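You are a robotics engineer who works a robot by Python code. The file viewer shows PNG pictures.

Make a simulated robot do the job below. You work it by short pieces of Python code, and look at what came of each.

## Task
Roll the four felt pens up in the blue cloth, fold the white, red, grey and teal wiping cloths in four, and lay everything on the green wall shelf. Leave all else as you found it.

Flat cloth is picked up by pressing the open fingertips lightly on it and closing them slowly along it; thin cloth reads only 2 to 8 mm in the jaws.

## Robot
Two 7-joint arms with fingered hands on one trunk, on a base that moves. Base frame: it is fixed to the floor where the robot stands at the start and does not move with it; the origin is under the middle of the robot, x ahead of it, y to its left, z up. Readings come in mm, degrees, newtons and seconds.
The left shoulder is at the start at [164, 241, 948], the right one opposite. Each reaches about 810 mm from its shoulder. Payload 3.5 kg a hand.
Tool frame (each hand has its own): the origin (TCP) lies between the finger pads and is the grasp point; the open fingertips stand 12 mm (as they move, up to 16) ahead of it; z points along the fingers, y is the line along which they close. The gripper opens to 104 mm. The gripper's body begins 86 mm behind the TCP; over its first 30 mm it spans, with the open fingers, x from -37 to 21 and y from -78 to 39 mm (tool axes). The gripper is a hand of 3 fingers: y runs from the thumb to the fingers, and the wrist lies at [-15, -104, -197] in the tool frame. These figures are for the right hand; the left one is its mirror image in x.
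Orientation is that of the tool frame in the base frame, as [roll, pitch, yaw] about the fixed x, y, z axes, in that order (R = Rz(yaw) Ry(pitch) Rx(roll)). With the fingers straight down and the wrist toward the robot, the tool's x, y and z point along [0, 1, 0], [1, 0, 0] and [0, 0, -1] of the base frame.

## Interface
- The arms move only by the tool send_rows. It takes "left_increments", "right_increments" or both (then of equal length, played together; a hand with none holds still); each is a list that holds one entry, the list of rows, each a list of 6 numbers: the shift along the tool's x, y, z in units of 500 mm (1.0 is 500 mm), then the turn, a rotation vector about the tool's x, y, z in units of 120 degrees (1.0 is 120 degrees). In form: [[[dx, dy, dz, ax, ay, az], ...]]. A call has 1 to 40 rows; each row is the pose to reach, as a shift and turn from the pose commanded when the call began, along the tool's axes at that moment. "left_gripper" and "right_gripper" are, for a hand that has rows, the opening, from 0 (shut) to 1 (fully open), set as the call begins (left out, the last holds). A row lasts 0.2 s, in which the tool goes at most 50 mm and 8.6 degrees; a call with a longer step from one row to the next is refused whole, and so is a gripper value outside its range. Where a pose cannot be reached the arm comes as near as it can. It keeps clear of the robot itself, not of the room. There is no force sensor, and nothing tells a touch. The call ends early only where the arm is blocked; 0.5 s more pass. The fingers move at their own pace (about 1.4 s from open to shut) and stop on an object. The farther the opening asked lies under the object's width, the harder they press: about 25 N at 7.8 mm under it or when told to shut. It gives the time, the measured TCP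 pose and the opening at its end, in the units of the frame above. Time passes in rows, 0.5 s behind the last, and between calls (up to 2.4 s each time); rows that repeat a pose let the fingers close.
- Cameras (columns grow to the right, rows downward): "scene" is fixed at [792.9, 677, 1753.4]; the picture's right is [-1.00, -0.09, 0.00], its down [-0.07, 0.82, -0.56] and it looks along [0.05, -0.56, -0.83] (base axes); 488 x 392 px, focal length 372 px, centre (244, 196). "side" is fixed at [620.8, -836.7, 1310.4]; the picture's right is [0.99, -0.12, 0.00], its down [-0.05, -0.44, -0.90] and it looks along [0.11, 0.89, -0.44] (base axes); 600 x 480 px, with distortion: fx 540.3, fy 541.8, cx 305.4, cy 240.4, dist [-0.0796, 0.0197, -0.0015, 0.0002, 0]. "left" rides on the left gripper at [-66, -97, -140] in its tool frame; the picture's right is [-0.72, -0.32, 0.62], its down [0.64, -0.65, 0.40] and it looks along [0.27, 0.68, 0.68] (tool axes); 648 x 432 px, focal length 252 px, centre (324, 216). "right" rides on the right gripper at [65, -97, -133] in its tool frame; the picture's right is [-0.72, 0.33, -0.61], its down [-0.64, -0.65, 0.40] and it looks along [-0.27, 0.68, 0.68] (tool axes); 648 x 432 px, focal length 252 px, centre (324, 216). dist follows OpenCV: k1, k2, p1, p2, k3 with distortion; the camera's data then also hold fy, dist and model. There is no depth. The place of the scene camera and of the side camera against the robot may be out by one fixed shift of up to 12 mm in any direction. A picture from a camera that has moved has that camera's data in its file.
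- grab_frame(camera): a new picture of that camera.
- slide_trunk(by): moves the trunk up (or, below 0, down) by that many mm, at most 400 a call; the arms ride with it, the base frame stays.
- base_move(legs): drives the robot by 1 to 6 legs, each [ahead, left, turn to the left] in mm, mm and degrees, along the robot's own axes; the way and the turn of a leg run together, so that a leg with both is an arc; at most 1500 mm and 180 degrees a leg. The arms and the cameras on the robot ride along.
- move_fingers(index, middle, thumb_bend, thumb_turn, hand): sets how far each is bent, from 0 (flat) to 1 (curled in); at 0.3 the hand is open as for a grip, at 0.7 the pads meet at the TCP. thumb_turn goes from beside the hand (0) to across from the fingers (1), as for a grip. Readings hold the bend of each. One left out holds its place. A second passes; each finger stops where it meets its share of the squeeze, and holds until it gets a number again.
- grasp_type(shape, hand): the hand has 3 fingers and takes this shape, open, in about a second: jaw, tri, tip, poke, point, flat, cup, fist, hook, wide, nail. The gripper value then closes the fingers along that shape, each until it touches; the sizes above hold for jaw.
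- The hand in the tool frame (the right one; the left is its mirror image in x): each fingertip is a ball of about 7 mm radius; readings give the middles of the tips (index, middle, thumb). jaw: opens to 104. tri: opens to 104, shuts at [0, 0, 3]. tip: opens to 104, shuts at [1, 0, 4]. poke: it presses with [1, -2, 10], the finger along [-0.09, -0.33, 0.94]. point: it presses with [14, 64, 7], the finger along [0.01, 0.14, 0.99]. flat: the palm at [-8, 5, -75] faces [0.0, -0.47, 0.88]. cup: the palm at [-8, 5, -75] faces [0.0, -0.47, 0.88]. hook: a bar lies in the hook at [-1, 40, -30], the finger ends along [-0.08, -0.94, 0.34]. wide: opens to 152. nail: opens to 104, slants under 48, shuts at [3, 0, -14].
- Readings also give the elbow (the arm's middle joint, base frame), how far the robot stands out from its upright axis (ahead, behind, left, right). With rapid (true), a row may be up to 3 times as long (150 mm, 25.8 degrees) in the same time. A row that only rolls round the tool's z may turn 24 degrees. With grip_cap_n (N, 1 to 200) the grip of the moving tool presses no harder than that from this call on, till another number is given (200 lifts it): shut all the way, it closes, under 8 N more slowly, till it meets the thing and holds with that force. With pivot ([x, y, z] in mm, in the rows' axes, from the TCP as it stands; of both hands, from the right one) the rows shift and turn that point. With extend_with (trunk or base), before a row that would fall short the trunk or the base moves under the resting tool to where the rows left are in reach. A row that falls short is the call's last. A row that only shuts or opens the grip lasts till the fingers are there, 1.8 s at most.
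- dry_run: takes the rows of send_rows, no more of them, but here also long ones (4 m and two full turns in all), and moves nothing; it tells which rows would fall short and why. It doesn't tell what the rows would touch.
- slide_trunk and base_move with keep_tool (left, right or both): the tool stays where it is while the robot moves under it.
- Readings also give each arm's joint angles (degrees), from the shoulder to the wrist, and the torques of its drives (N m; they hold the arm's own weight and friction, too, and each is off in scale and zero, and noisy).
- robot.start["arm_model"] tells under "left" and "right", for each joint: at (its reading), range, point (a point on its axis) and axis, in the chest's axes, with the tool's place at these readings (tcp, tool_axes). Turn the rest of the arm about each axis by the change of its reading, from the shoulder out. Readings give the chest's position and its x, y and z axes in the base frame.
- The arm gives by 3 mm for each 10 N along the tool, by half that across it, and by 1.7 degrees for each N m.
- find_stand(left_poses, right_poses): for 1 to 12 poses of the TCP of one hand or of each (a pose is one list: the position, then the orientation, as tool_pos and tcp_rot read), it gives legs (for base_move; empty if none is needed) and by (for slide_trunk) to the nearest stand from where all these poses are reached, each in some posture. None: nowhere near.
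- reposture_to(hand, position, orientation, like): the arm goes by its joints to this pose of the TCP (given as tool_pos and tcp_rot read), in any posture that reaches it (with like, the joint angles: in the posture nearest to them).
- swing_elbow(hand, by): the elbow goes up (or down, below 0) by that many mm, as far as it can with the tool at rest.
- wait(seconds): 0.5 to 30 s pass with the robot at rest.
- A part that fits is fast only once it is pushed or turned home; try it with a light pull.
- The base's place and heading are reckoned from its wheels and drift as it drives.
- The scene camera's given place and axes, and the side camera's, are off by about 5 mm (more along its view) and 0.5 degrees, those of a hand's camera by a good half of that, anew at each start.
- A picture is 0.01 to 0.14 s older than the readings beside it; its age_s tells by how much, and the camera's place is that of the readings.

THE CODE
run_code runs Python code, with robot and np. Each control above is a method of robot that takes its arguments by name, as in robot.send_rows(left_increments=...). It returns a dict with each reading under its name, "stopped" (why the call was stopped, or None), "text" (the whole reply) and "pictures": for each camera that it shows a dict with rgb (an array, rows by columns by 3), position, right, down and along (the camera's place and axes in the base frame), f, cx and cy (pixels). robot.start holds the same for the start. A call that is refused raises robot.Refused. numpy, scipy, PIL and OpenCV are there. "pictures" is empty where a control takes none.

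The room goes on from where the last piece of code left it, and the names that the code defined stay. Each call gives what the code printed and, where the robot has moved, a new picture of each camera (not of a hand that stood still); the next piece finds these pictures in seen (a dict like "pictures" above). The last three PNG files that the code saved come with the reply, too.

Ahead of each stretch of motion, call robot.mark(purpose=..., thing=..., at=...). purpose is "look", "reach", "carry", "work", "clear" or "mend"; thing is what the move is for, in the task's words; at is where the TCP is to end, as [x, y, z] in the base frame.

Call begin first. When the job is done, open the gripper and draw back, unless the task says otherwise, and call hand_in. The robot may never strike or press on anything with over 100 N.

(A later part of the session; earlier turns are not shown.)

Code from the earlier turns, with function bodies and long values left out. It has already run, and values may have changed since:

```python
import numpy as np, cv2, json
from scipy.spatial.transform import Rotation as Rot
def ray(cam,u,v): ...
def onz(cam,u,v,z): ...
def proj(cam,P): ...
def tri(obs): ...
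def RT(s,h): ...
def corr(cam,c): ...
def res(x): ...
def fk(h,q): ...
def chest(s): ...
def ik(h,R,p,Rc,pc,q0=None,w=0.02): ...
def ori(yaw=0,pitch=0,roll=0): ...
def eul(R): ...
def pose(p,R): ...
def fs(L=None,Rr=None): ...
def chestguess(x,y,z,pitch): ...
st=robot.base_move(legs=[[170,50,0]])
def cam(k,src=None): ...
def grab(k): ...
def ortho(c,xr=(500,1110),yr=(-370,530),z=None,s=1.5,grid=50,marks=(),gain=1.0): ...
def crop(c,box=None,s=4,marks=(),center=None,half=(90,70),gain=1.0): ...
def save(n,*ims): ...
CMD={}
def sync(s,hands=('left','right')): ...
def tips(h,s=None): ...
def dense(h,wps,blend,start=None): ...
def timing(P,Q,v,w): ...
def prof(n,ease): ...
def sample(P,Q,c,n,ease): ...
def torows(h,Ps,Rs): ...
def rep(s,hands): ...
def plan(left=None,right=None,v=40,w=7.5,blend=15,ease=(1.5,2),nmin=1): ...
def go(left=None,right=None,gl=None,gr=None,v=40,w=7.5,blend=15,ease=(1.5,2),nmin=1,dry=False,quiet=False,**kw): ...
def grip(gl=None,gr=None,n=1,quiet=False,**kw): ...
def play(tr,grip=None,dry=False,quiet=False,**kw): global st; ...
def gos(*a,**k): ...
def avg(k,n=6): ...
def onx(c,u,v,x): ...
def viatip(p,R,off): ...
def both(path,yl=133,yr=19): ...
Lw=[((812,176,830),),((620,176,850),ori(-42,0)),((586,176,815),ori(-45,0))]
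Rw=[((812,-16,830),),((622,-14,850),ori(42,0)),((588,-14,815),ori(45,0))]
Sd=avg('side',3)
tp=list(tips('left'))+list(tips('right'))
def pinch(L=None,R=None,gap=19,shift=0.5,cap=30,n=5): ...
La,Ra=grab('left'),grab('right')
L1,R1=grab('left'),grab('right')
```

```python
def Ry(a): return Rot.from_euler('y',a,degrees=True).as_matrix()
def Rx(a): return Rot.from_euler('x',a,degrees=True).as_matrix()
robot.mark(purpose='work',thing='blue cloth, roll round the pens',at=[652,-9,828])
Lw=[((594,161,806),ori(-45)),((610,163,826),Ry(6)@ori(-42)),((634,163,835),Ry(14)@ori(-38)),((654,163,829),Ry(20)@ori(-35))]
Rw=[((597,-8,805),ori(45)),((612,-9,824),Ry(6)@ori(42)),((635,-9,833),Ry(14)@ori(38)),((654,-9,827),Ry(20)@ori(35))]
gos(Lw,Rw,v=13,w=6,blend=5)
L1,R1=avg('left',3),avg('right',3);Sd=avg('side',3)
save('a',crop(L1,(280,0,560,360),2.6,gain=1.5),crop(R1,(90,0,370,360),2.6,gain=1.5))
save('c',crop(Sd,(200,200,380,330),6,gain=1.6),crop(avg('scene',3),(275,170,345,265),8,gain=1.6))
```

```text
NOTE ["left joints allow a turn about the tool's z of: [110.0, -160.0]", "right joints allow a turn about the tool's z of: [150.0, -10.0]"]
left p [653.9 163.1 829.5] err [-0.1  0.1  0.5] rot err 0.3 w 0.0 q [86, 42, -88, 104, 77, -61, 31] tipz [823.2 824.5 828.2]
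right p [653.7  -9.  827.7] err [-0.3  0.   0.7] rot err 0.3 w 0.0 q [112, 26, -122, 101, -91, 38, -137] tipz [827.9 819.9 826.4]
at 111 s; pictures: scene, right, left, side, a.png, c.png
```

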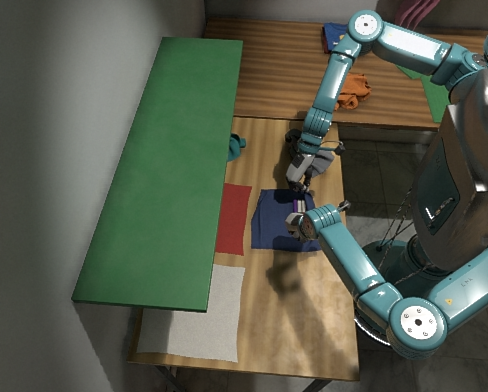

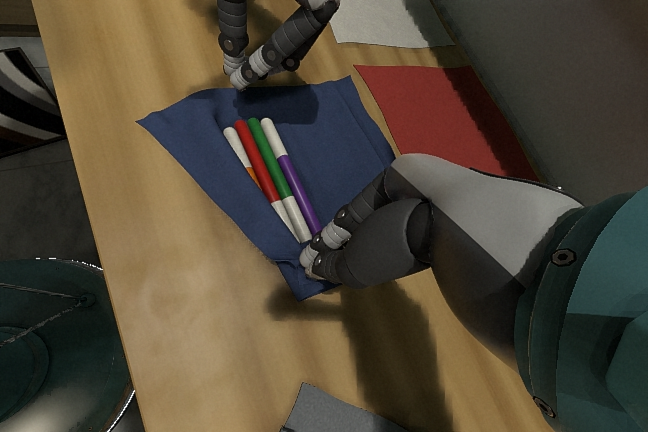

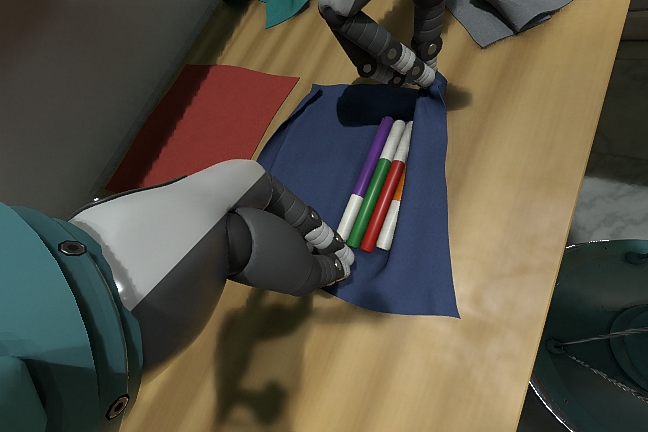

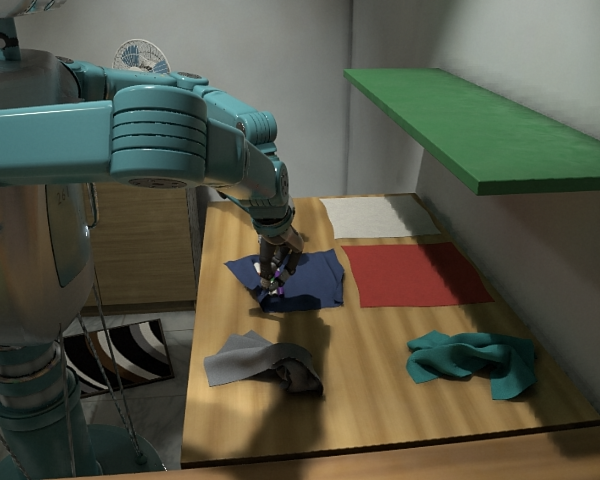

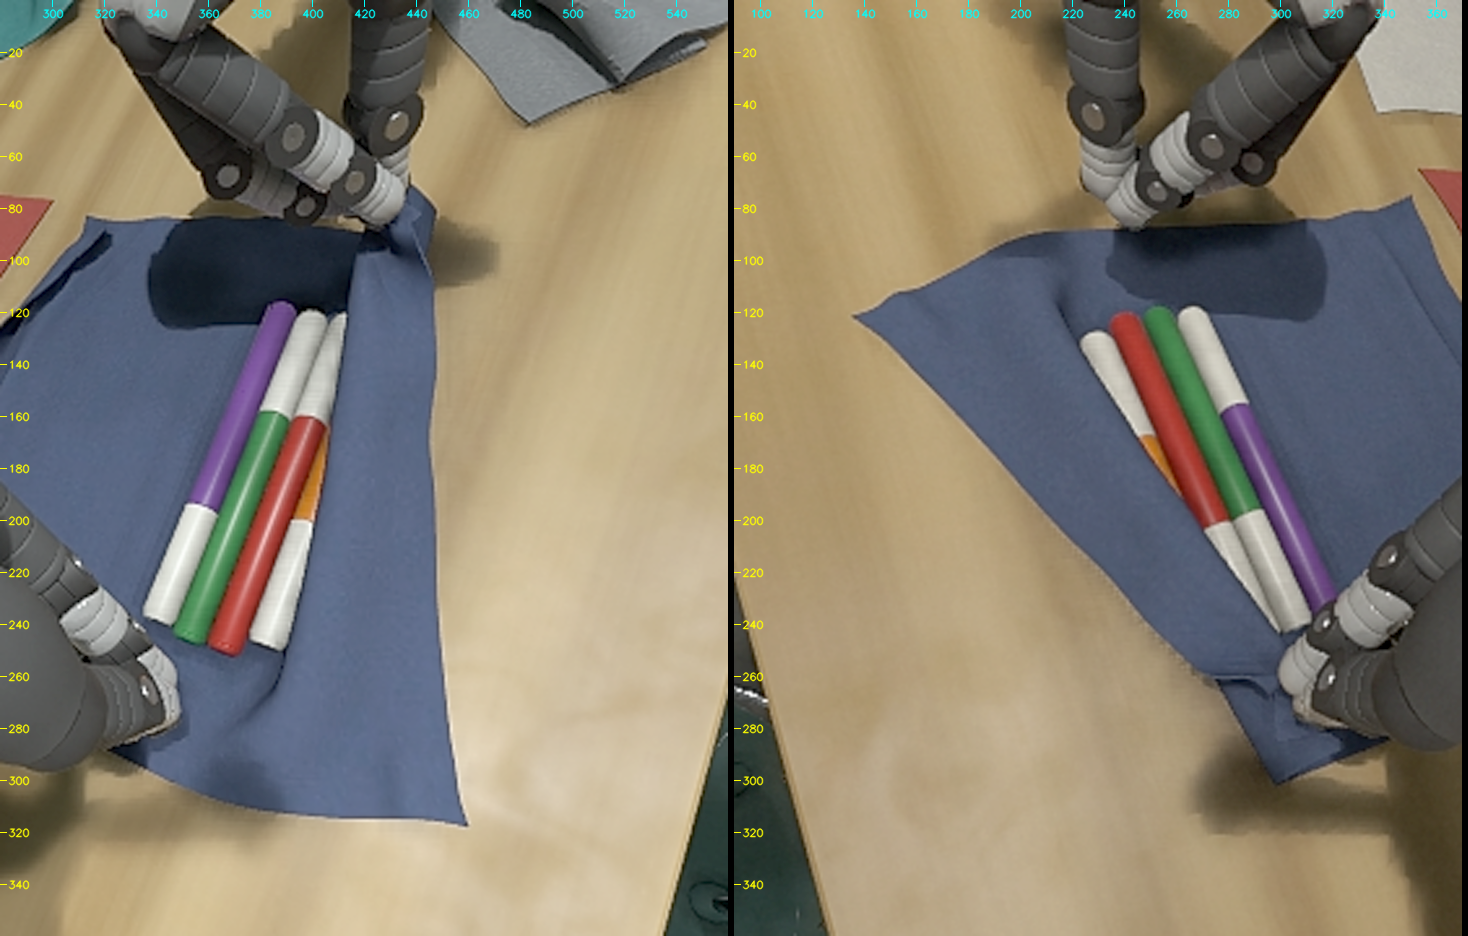

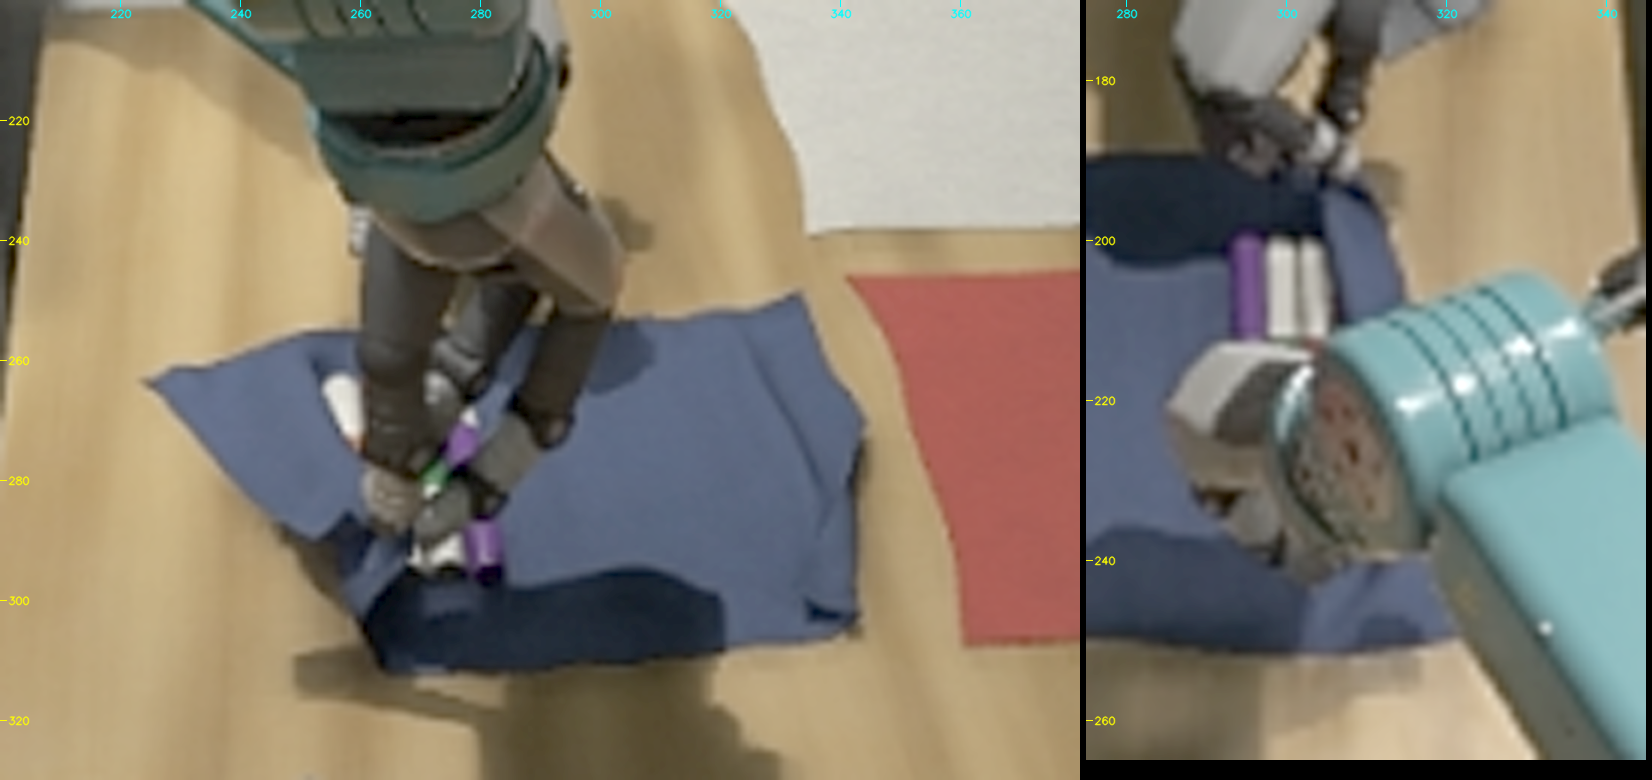

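```python
print(tri([(L1,459.5,317.5),(R1,135.5,121.5)]),onz(L1,459.5,317.5,781.5),onz(R1,135.5,121.5,781.5))
save('a',ortho(L1,(540,700),(40,210),z=781.5,s=5,grid=10,gain=1.6),ortho(R1,(540,700),(40,210),z=781.5,s=5,grid=10,gain=1.6))
```

```text
(array([569.6, 158.1, 781.9]), [0.9, 0.9]) [570.4 158.  781.5] [568.7 158.5 781.5]
at 111 s; pictures: a.png
```

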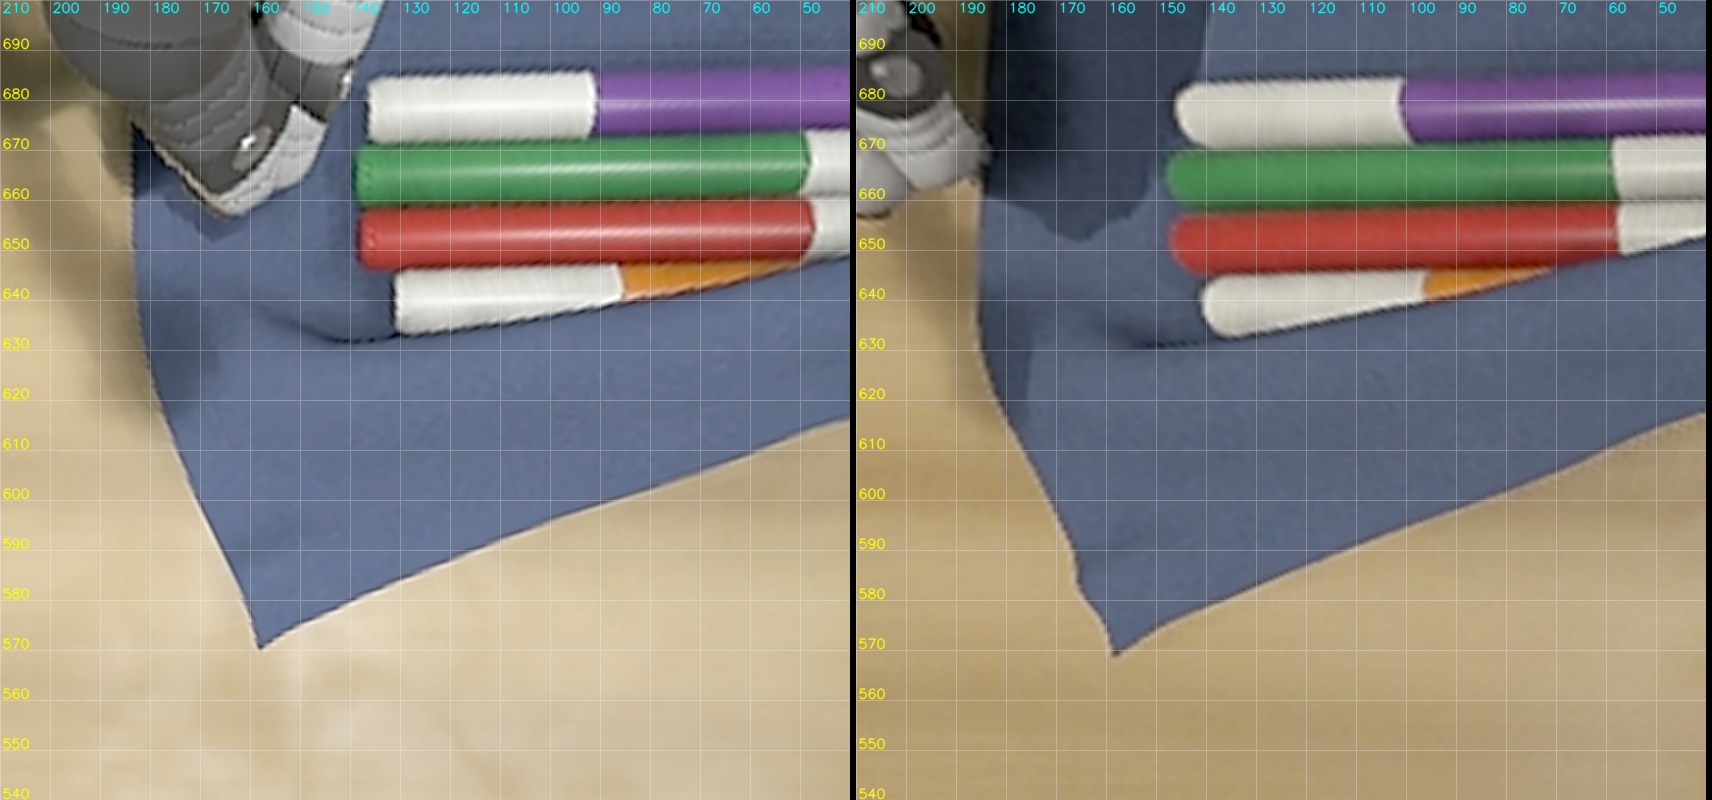

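```python
robot.mark(purpose='mend',thing='blue cloth, near left corner',at=[590,138,791])
gos([((620,152,835),ori(-55)),((590,137.6,818),ori(-68)),((590,137.6,790.8),ori(-68))],None,gl=27,v=18,blend=5,ease=(1.5,3))
print(tips('left'))
La,Ra=grab('left'),grab('right')
pinch(1,None,gap=24)
Lb,Rb=grab('left'),grab('right')
go([(CMD['left'][1]+[4,8,22],)],None,v=12)
print(st['left_fingertips'])
L1,R1=grab('left'),grab('right')
save('a',*[crop(c,(280,190,440,330),3.8,gain=1.7) for c in(La,Lb,L1)])
save('b',*[crop(c,(90,40,270,200),3.4,gain=1.7) for c in(Ra,Rb,R1)])
```

```text
NOTE ["left joints allow a turn about the tool's z of: [180.0, -90.0]"]
left p [589.4 137.3 792.7] err [-0.6 -0.3  1.9] rot err 0.4 w 27.7 q [81, 48, -96, 120, 61, -42, 10] tipz [788.1 788.7 789.9]
[[591.2 116.7 788.1]
 [606.6 123.2 788.7]
 [581.5 157.1 789.9]]
NOTE ["left joints allow a turn about the tool's z of: [180.0, -90.0]"]
left w 0.0 tips [[-6.0, 5.8, 3.5], [10.9, 3.4, 4.0], [0.2, -9.5, 2.4]] err [ 0.1 -1.   2.4]
NOTE ["left joints allow a turn about the tool's z of: [180.0, -140.0]"]
left p [597.9 134.1 813.4] err [-0.6 -0.4  0.6] rot err 0.2 w 0.0 q [84, 48, -95, 120, 65, -44, 9] tipz [809.3 809.4 810.6]
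[[-7.2, 4.3, 4.1], [10.9, 3.4, 4.0], [0.5, -3.0, 2.8]]
at 116 s; pictures: scene, left, side, a.png, b.png
```

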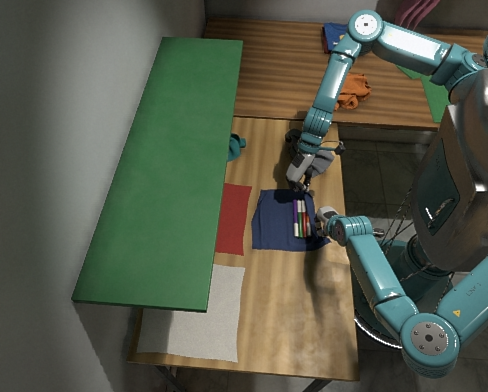

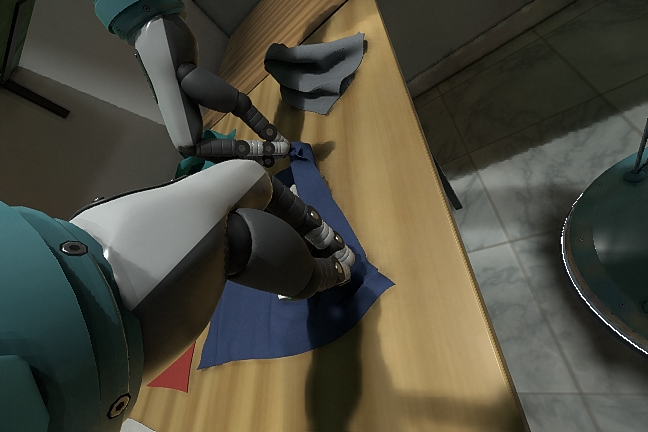

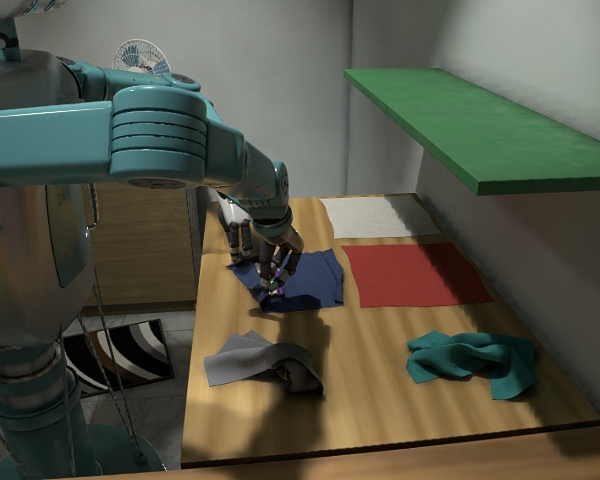

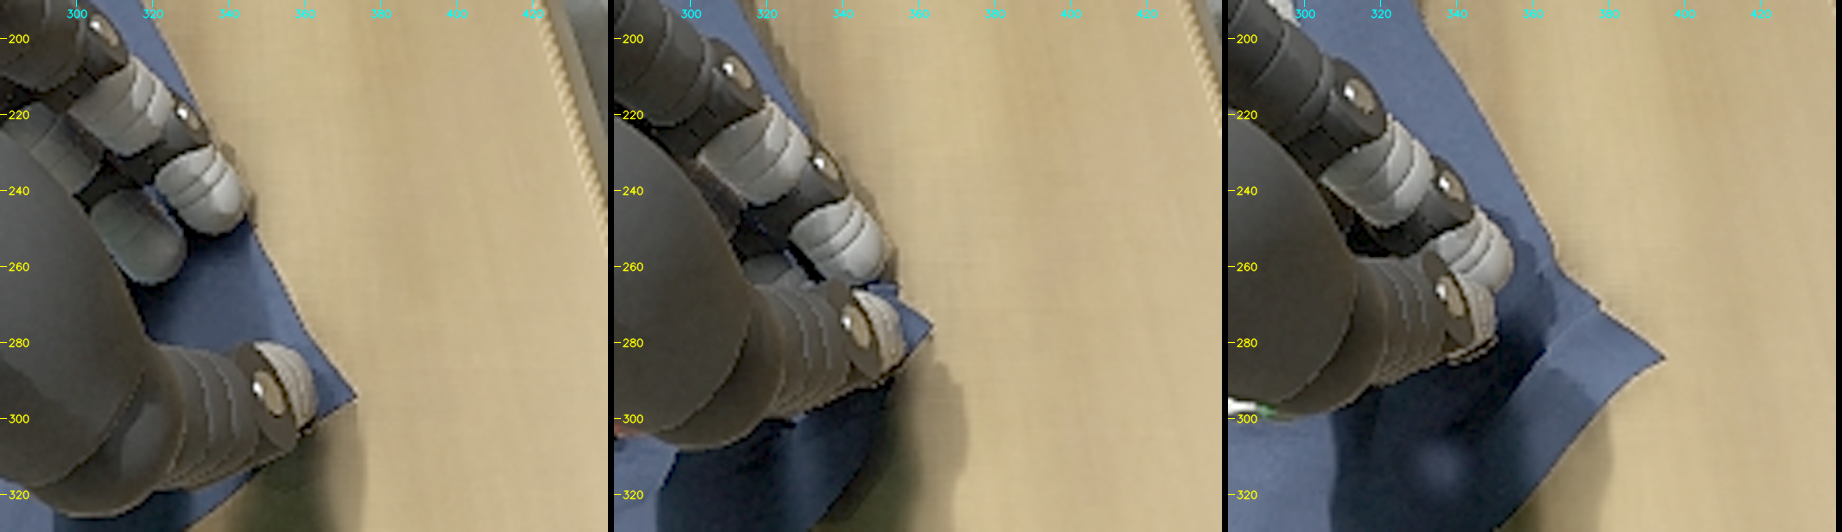

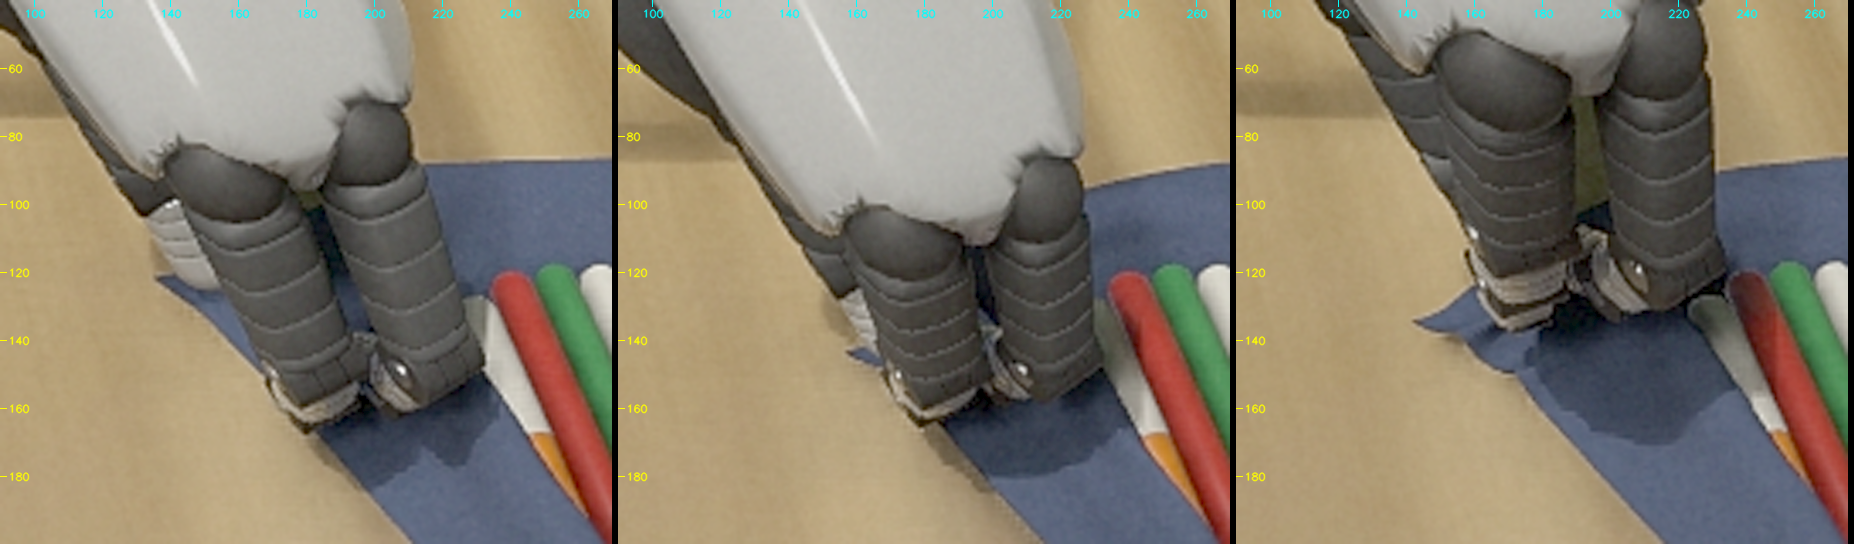

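```python
L1,R1=avg('left',3),avg('right',3)
print(tri([(L1,395.5,284),(R1,142,134.5)]))
save('a',ortho(L1,(540,700),(40,210),z=782,s=5,grid=10,gain=1.6),ortho(R1,(540,700),(40,210),z=782,s=5,grid=10,gain=1.6))
```

```text
(array([569.7, 143.7, 782. ]), [0.6, 0.6])
at 118 s; pictures: a.png
```

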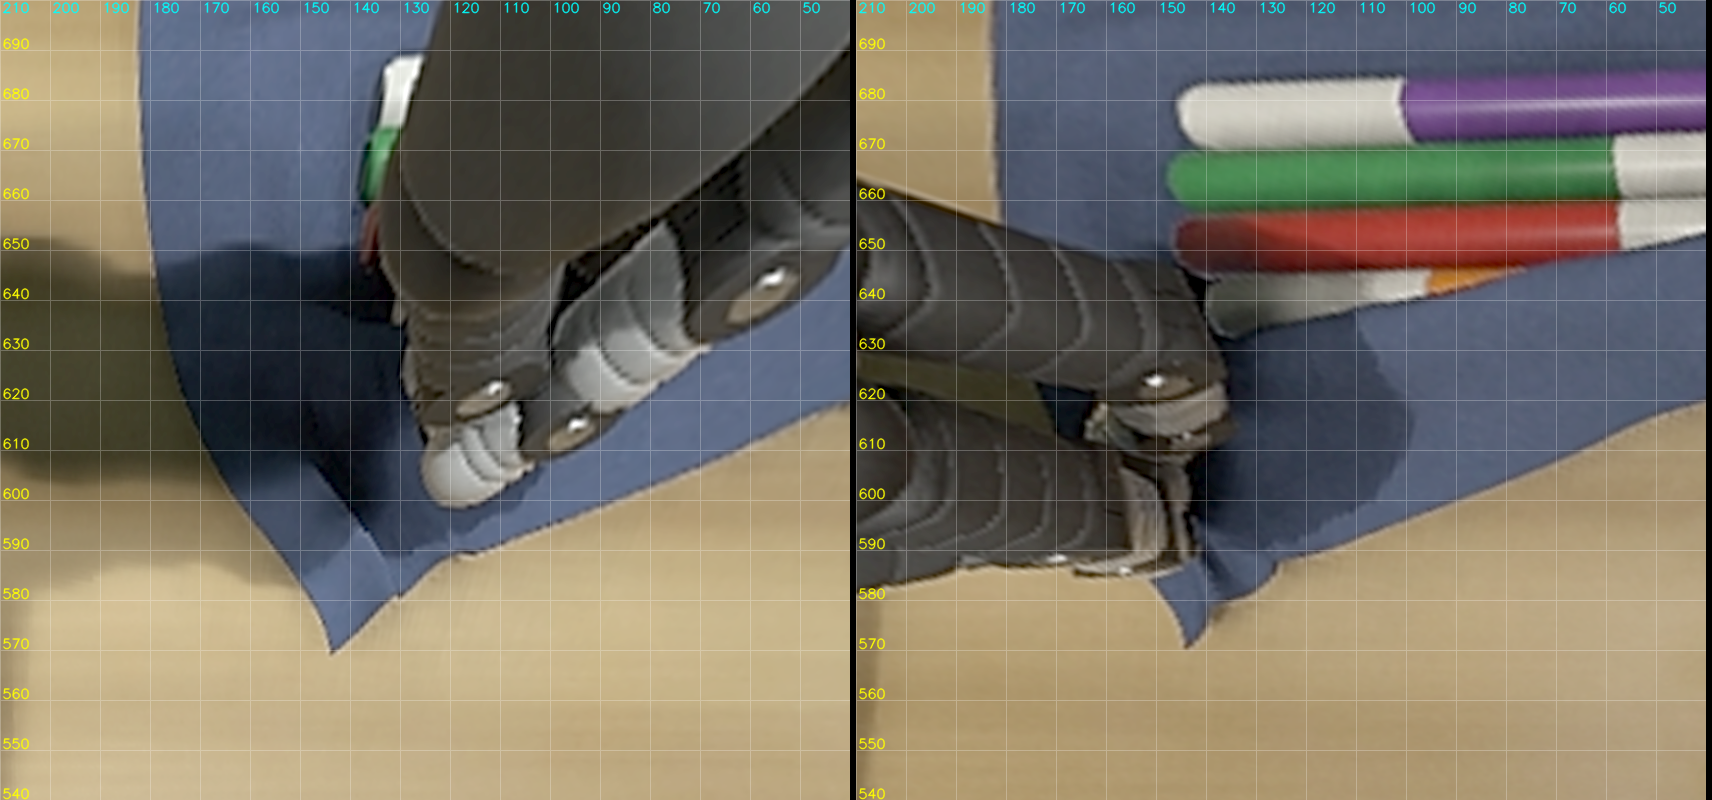

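```python
ZC={'left':793.2,'right':792.4}
def pinch(L=None,R=None,gap=28,shift=0.5,cap=30,n=5,rise=1.9,dwell=2):
    tr={}
    for h,on in(('left',L),('right',R)):
        if on is not None:
            Rm,p=CMD[h];d=Rm[:,1]*gap*shift*on;d[2]=0
            Ps=[p+d*min(1,(i+1)/(n-1)) for i in range(n)]+[p+d+[0,0,rise*0.5]]+[p+d+[0,0,rise]]*dwell
            tr[h]=(np.array(Ps),np.array([Rm]*len(Ps)))
    play(tr,{h:0 for h in tr},quiet=True,grip_cap_n=cap)
    for h in tr:
        f=np.array(st[h+'_fingertips']);print(h,'w',st[h+'_gripper_width'],'tips',f.tolist(),'err',RT(st,h)[1]-CMD[h][1])
_play=play
def play(*a,**k):
    import io,contextlib
    b=io.StringIO()
    try:
        with contextlib.redirect_stdout(b): r=_play(*a,**k)
    finally:
        t=[l for l in b.getvalue().split('\n') if l and not (l.startswith('NOTE') and l.count('joints allow')==l.count('", "')+1 and "', " not in l)]
        if t: print('\n'.join(t))
    return r
robot.mark(purpose='mend',thing='blue cloth, near left corner',at=[596,124,791])
gos([((596,124,812),ori(-66)),((596,124,791.2),ori(-66))],None,gl=33,v=8,blend=3,ease=(1.5,3))
print(tips('left'))
La,Ra=grab('left'),grab('right')
pinch(1,None,gap=28)
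Lb,Rb=grab('left'),grab('right')
go([(CMD['left'][1]+[3,8,20],)],None,v=8,ease=(4,2))
print(st['left_fingertips'])
L1,R1=grab('left'),grab('right')
save('a',*[crop(c,(280,190,440,330),3.8,gain=1.7) for c in(La,Lb,L1)])
save('b',*[crop(c,(90,40,270,200),3.4,gain=1.7) for c in(Ra,Rb,R1)])
```

```text
left p [595.9 123.8 793. ] err [-0.1 -0.2  1.8] rot err 0.3 w 31.6 q [80, 45, -95, 119, 59, -44, 14] tipz [789.  789.2 789.9]
[[599.4 100.4 789. ]
 [615.1 106.8 789.2]
 [586.1 146.8 789.9]]
left w 0.0 tips [[-6.0, 3.8, 4.6], [11.0, 2.6, 5.0], [-0.7, -7.1, 4.6]] err [-0.5 -0.1  0.6]
left p [604.2 118.8 813.2] err [-0.5 -0.4  0.1] rot err 0.3 w 0.0 q [83, 44, -93, 119, 62, -46, 13] tipz [810.8 809.1 808.8]
[[-5.6, 1.1, 2.4], [12.3, 1.5, 4.1], [2.2, -5.9, 4.4]]
at 123 s; pictures: scene, left, side, a.png, b.png
```

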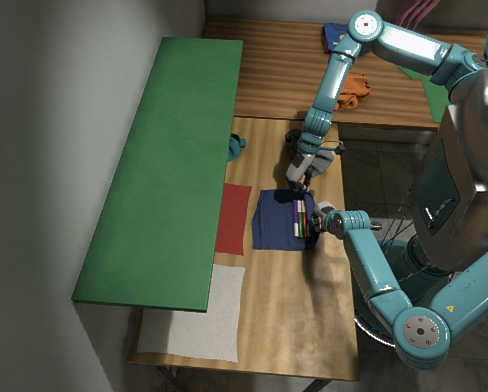

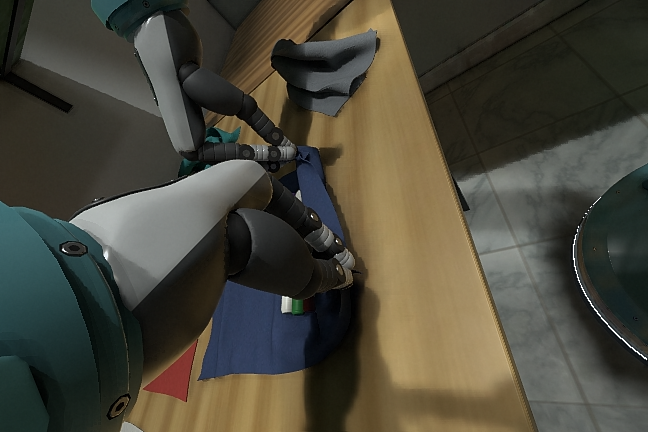

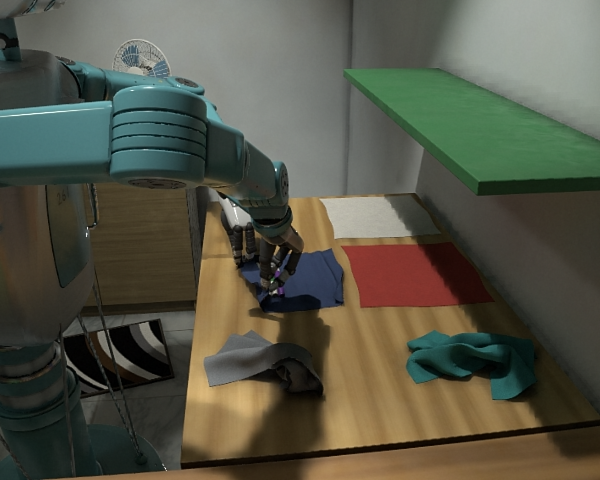

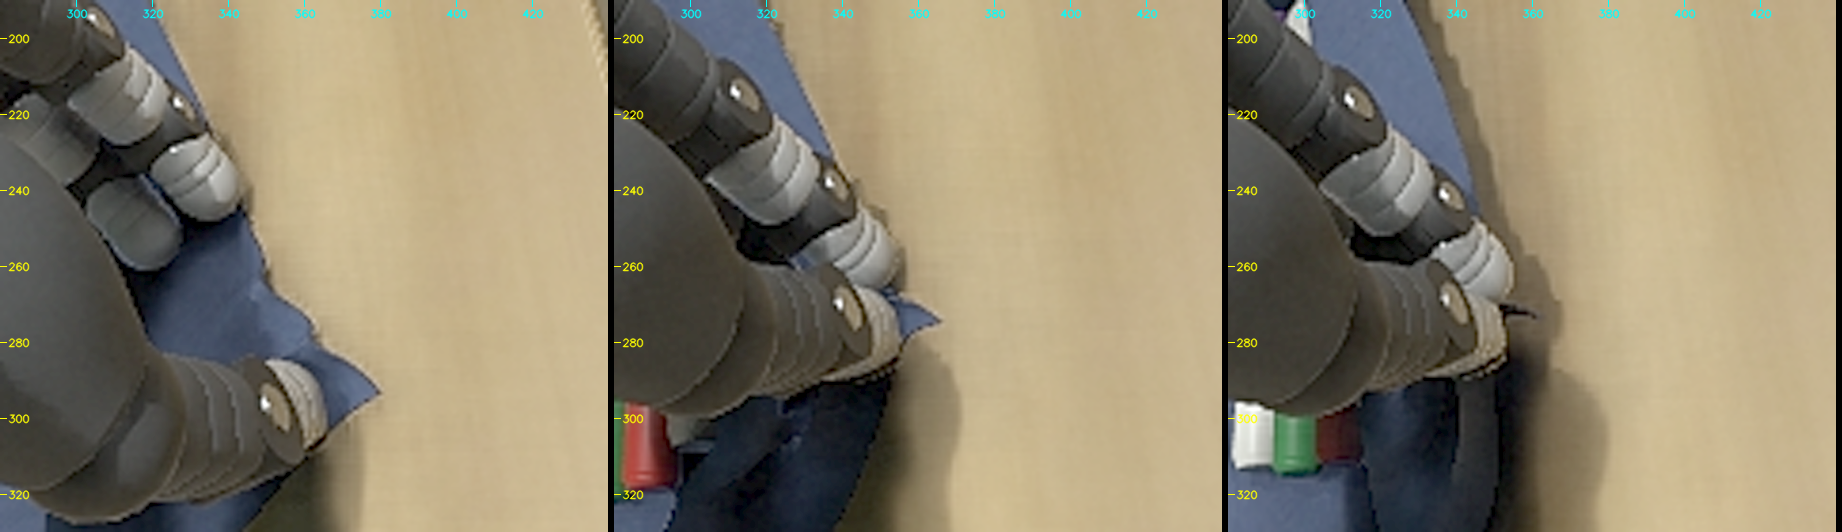

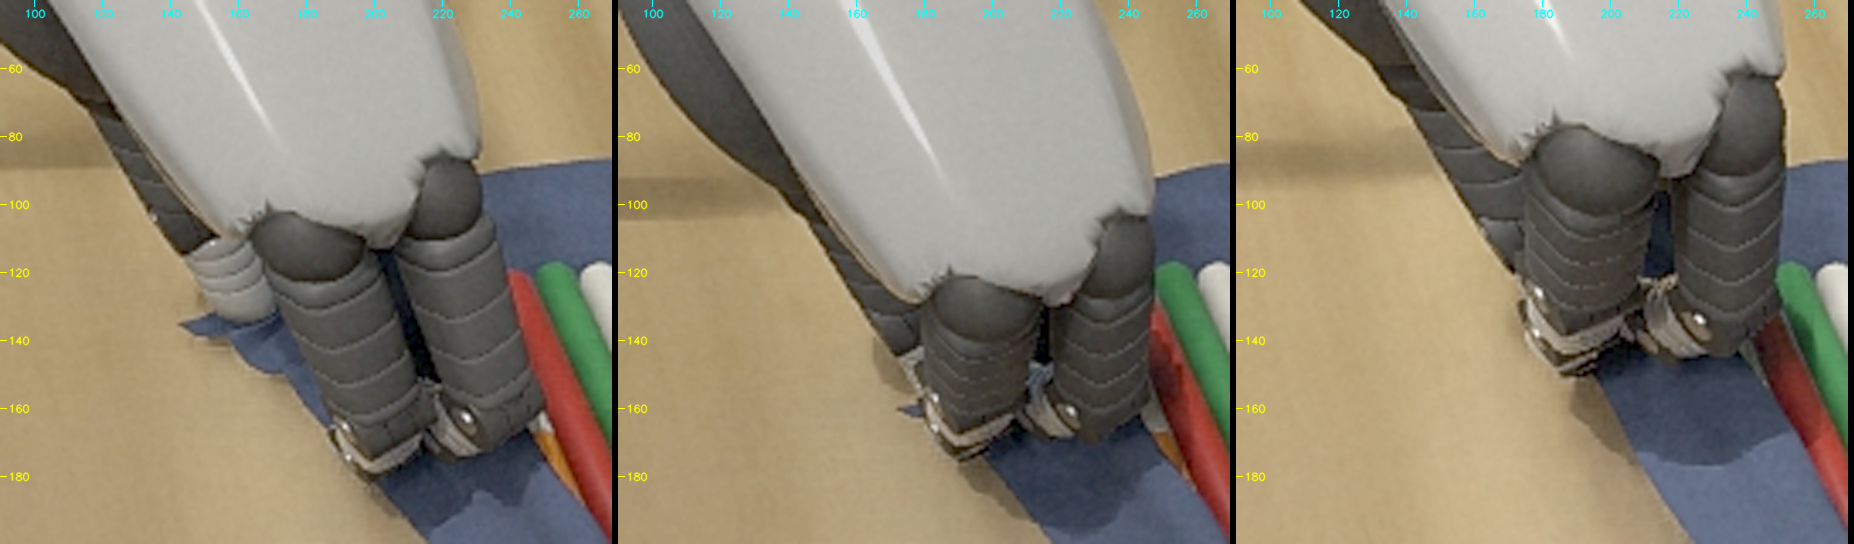

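```python
robot.mark(purpose='work',thing='blue cloth, roll round the pens',at=[660,142,832])
Lw=[((616,130,832),Ry(6)@ori(-70)),((640,140,839),Ry(14)@ori(-72)),((662,143,833),Ry(20)@ori(-72))]
Rw=[((658,-9,826),Ry(22)@ori(35))]
gos(Lw,Rw,v=13,w=6,blend=5)
L1,R1=avg('left',3),avg('right',3);Sd=avg('side',3)
save('a',crop(L1,(230,60,510,400),2.6,gain=1.5),crop(R1,(120,0,400,340),2.6,gain=1.5))
save('c',crop(Sd,(200,200,380,330),6,gain=1.6),crop(avg('scene',3),(275,170,345,265),8,gain=1.6))
```

```text
left p [660.9 141.  834.4] err [-1.1 -2.   1.4] rot err 0.5 w 0.0 q [87, 35, -89, 84, 110, -61, -26] tipz [833.5 826.5 831.6]
right p [657.3  -8.4 827. ] err [-0.7  0.6  1. ] rot err 0.3 w 0.0 q [111, 26, -121, 98, -86, 40, -142] tipz [827.4 819.  824.8]
at 126 s; pictures: scene, right, left, side, a.png, c.png
```

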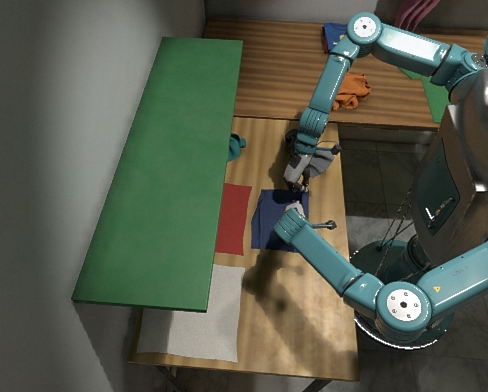

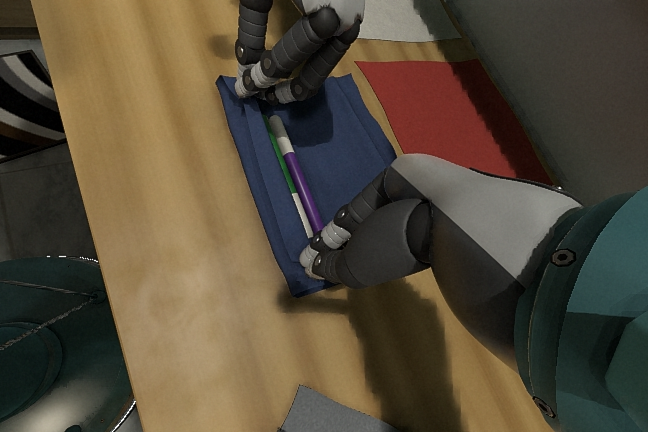

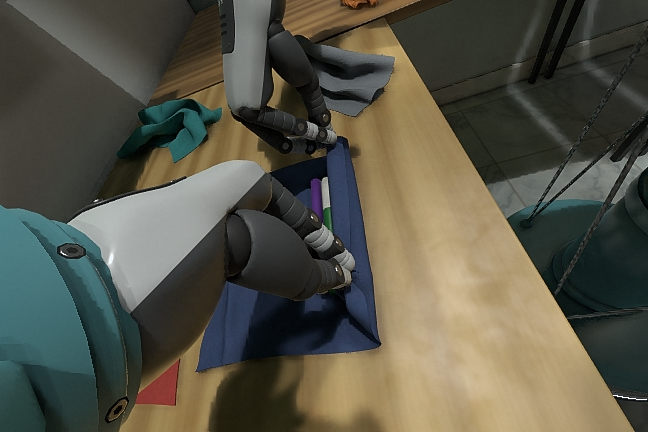

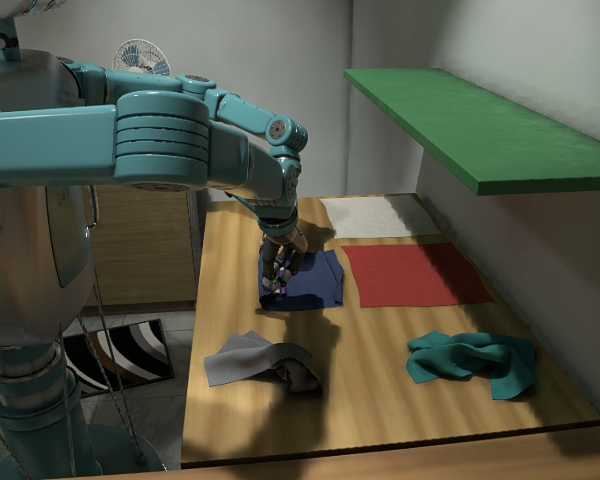

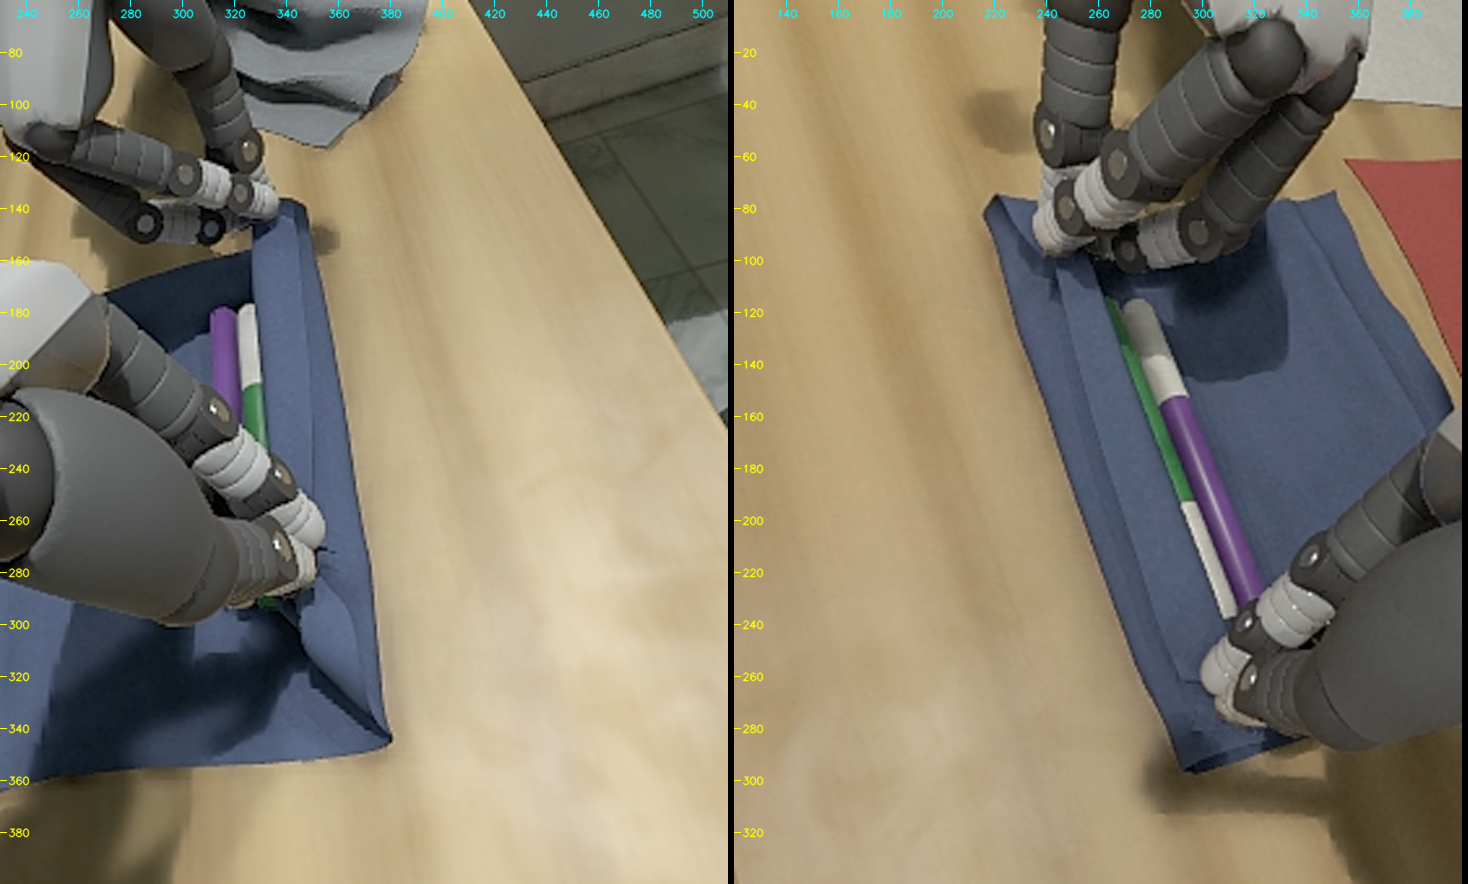

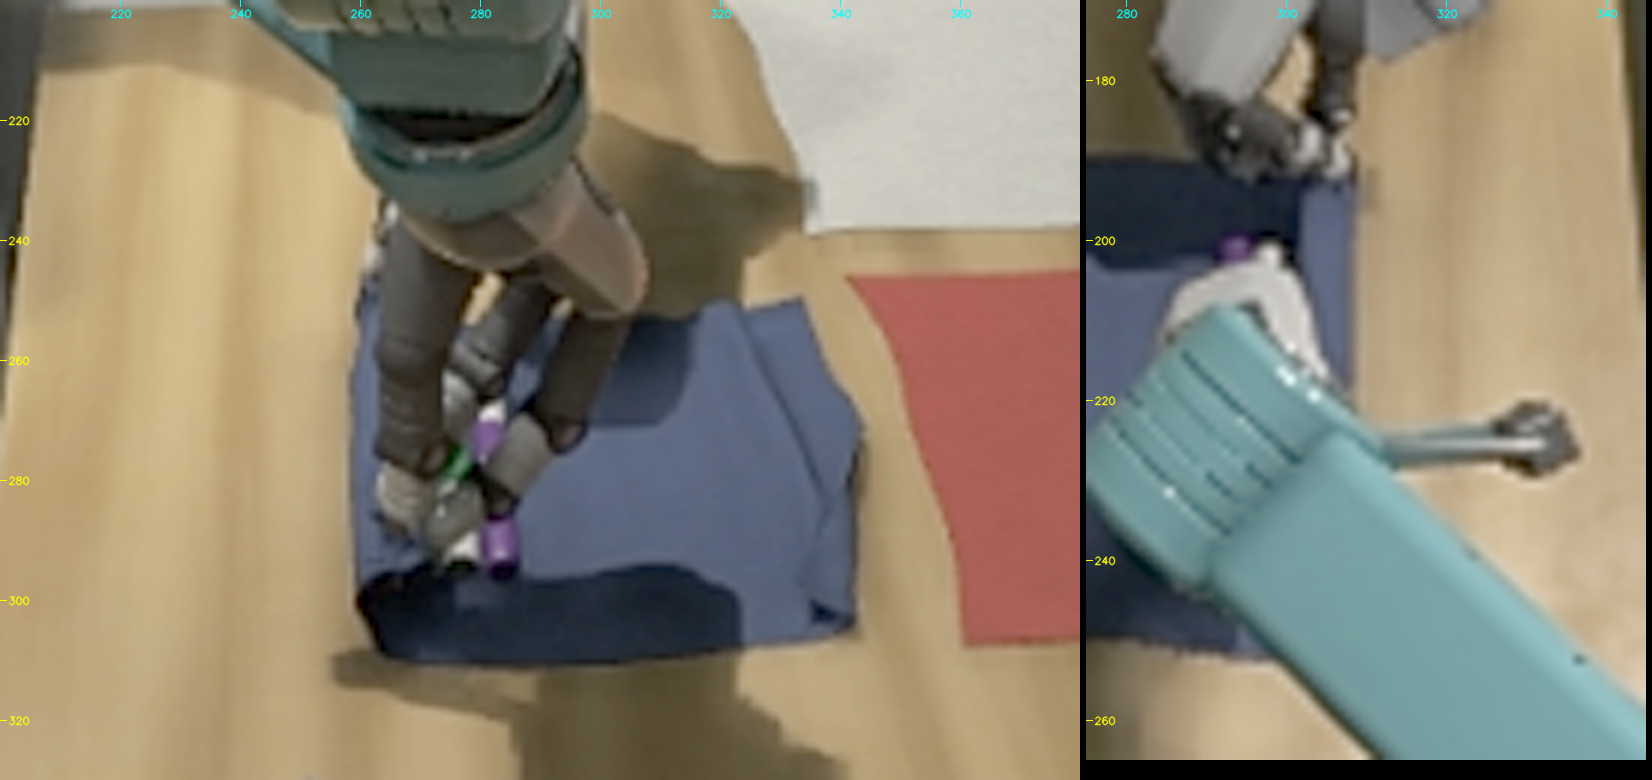

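```python
for th in (40,50,60,70,80):
  for yl,yr in ((-72,35),(-55,25),(-40,10)):
    okl=go([((668,140,826),Ry(th)@ori(yl))],None,dry=True,quiet=True) if False else None
    import io,contextlib
    with contextlib.redirect_stdout(io.StringIO()):
        okl=go([((668,140,826),Ry(th)@ori(yl))],None,dry=True)
        okr=go(None,[((666,-7,822),Ry(th)@ori(yr))],dry=True)
    print(th,yl,okl,yr,okr)
```

```text
40 -72 True 35 True
40 -55 True 25 True
40 -40 True 10 True
50 -72 True 35 True
50 -55 True 25 True
50 -40 True 10 True
60 -72 False 35 True
60 -55 True 25 True
60 -40 True 10 True
70 -72 False 35 False
70 -55 False 25 False
70 -40 False 10 False
80 -72 False 35 False
80 -55 False 25 False
80 -40 False 10 False
at 127 s; pictures: scene, side
```

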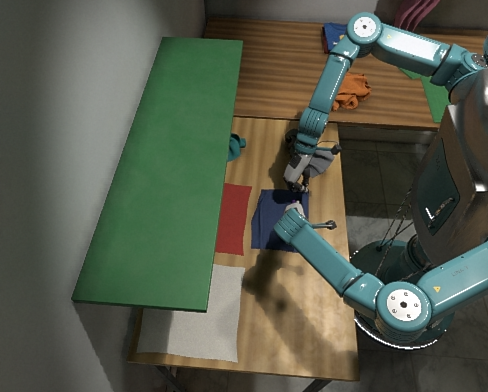

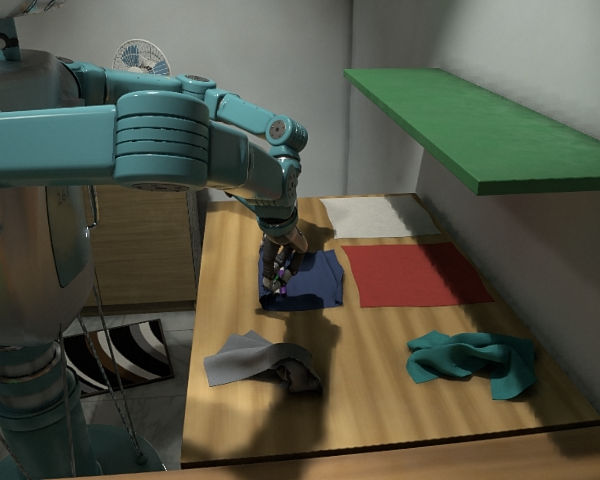

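```python
robot.mark(purpose='work',thing='blue cloth, roll round the pens',at=[668,-7,823])
gos([((668,139,828),Ry(58)@ori(-60))],[((666,-7,823),Ry(58)@ori(32))],w=7)
L1,R1=avg('left',3),avg('right',3);Sd=avg('side',3)
save('a',crop(L1,(230,60,510,400),2.6,gain=1.5),crop(R1,(120,0,400,340),2.6,gain=1.5))
save('c',crop(Sd,(200,200,380,330),6,gain=1.6),crop(avg('scene',3),(275,170,345,265),8,gain=1.6))
```

```text
left p [667.9 138.7 828.5] err [-0.1 -0.3  0.5] rot err 0.2 w 0.0 q [84, 4, -89, 18, 125, -100, -30] tipz [832.4 814.8 825.4]
right p [666.   -7.5 823.8] err [ 0.  -0.5  0.8] rot err 0.4 w 0.0 q [92, 8, -104, 44, -55, 83, -173] tipz [827.7 813.6 823.8]
at 129 s; pictures: scene, right, left, side, a.png, c.png
```

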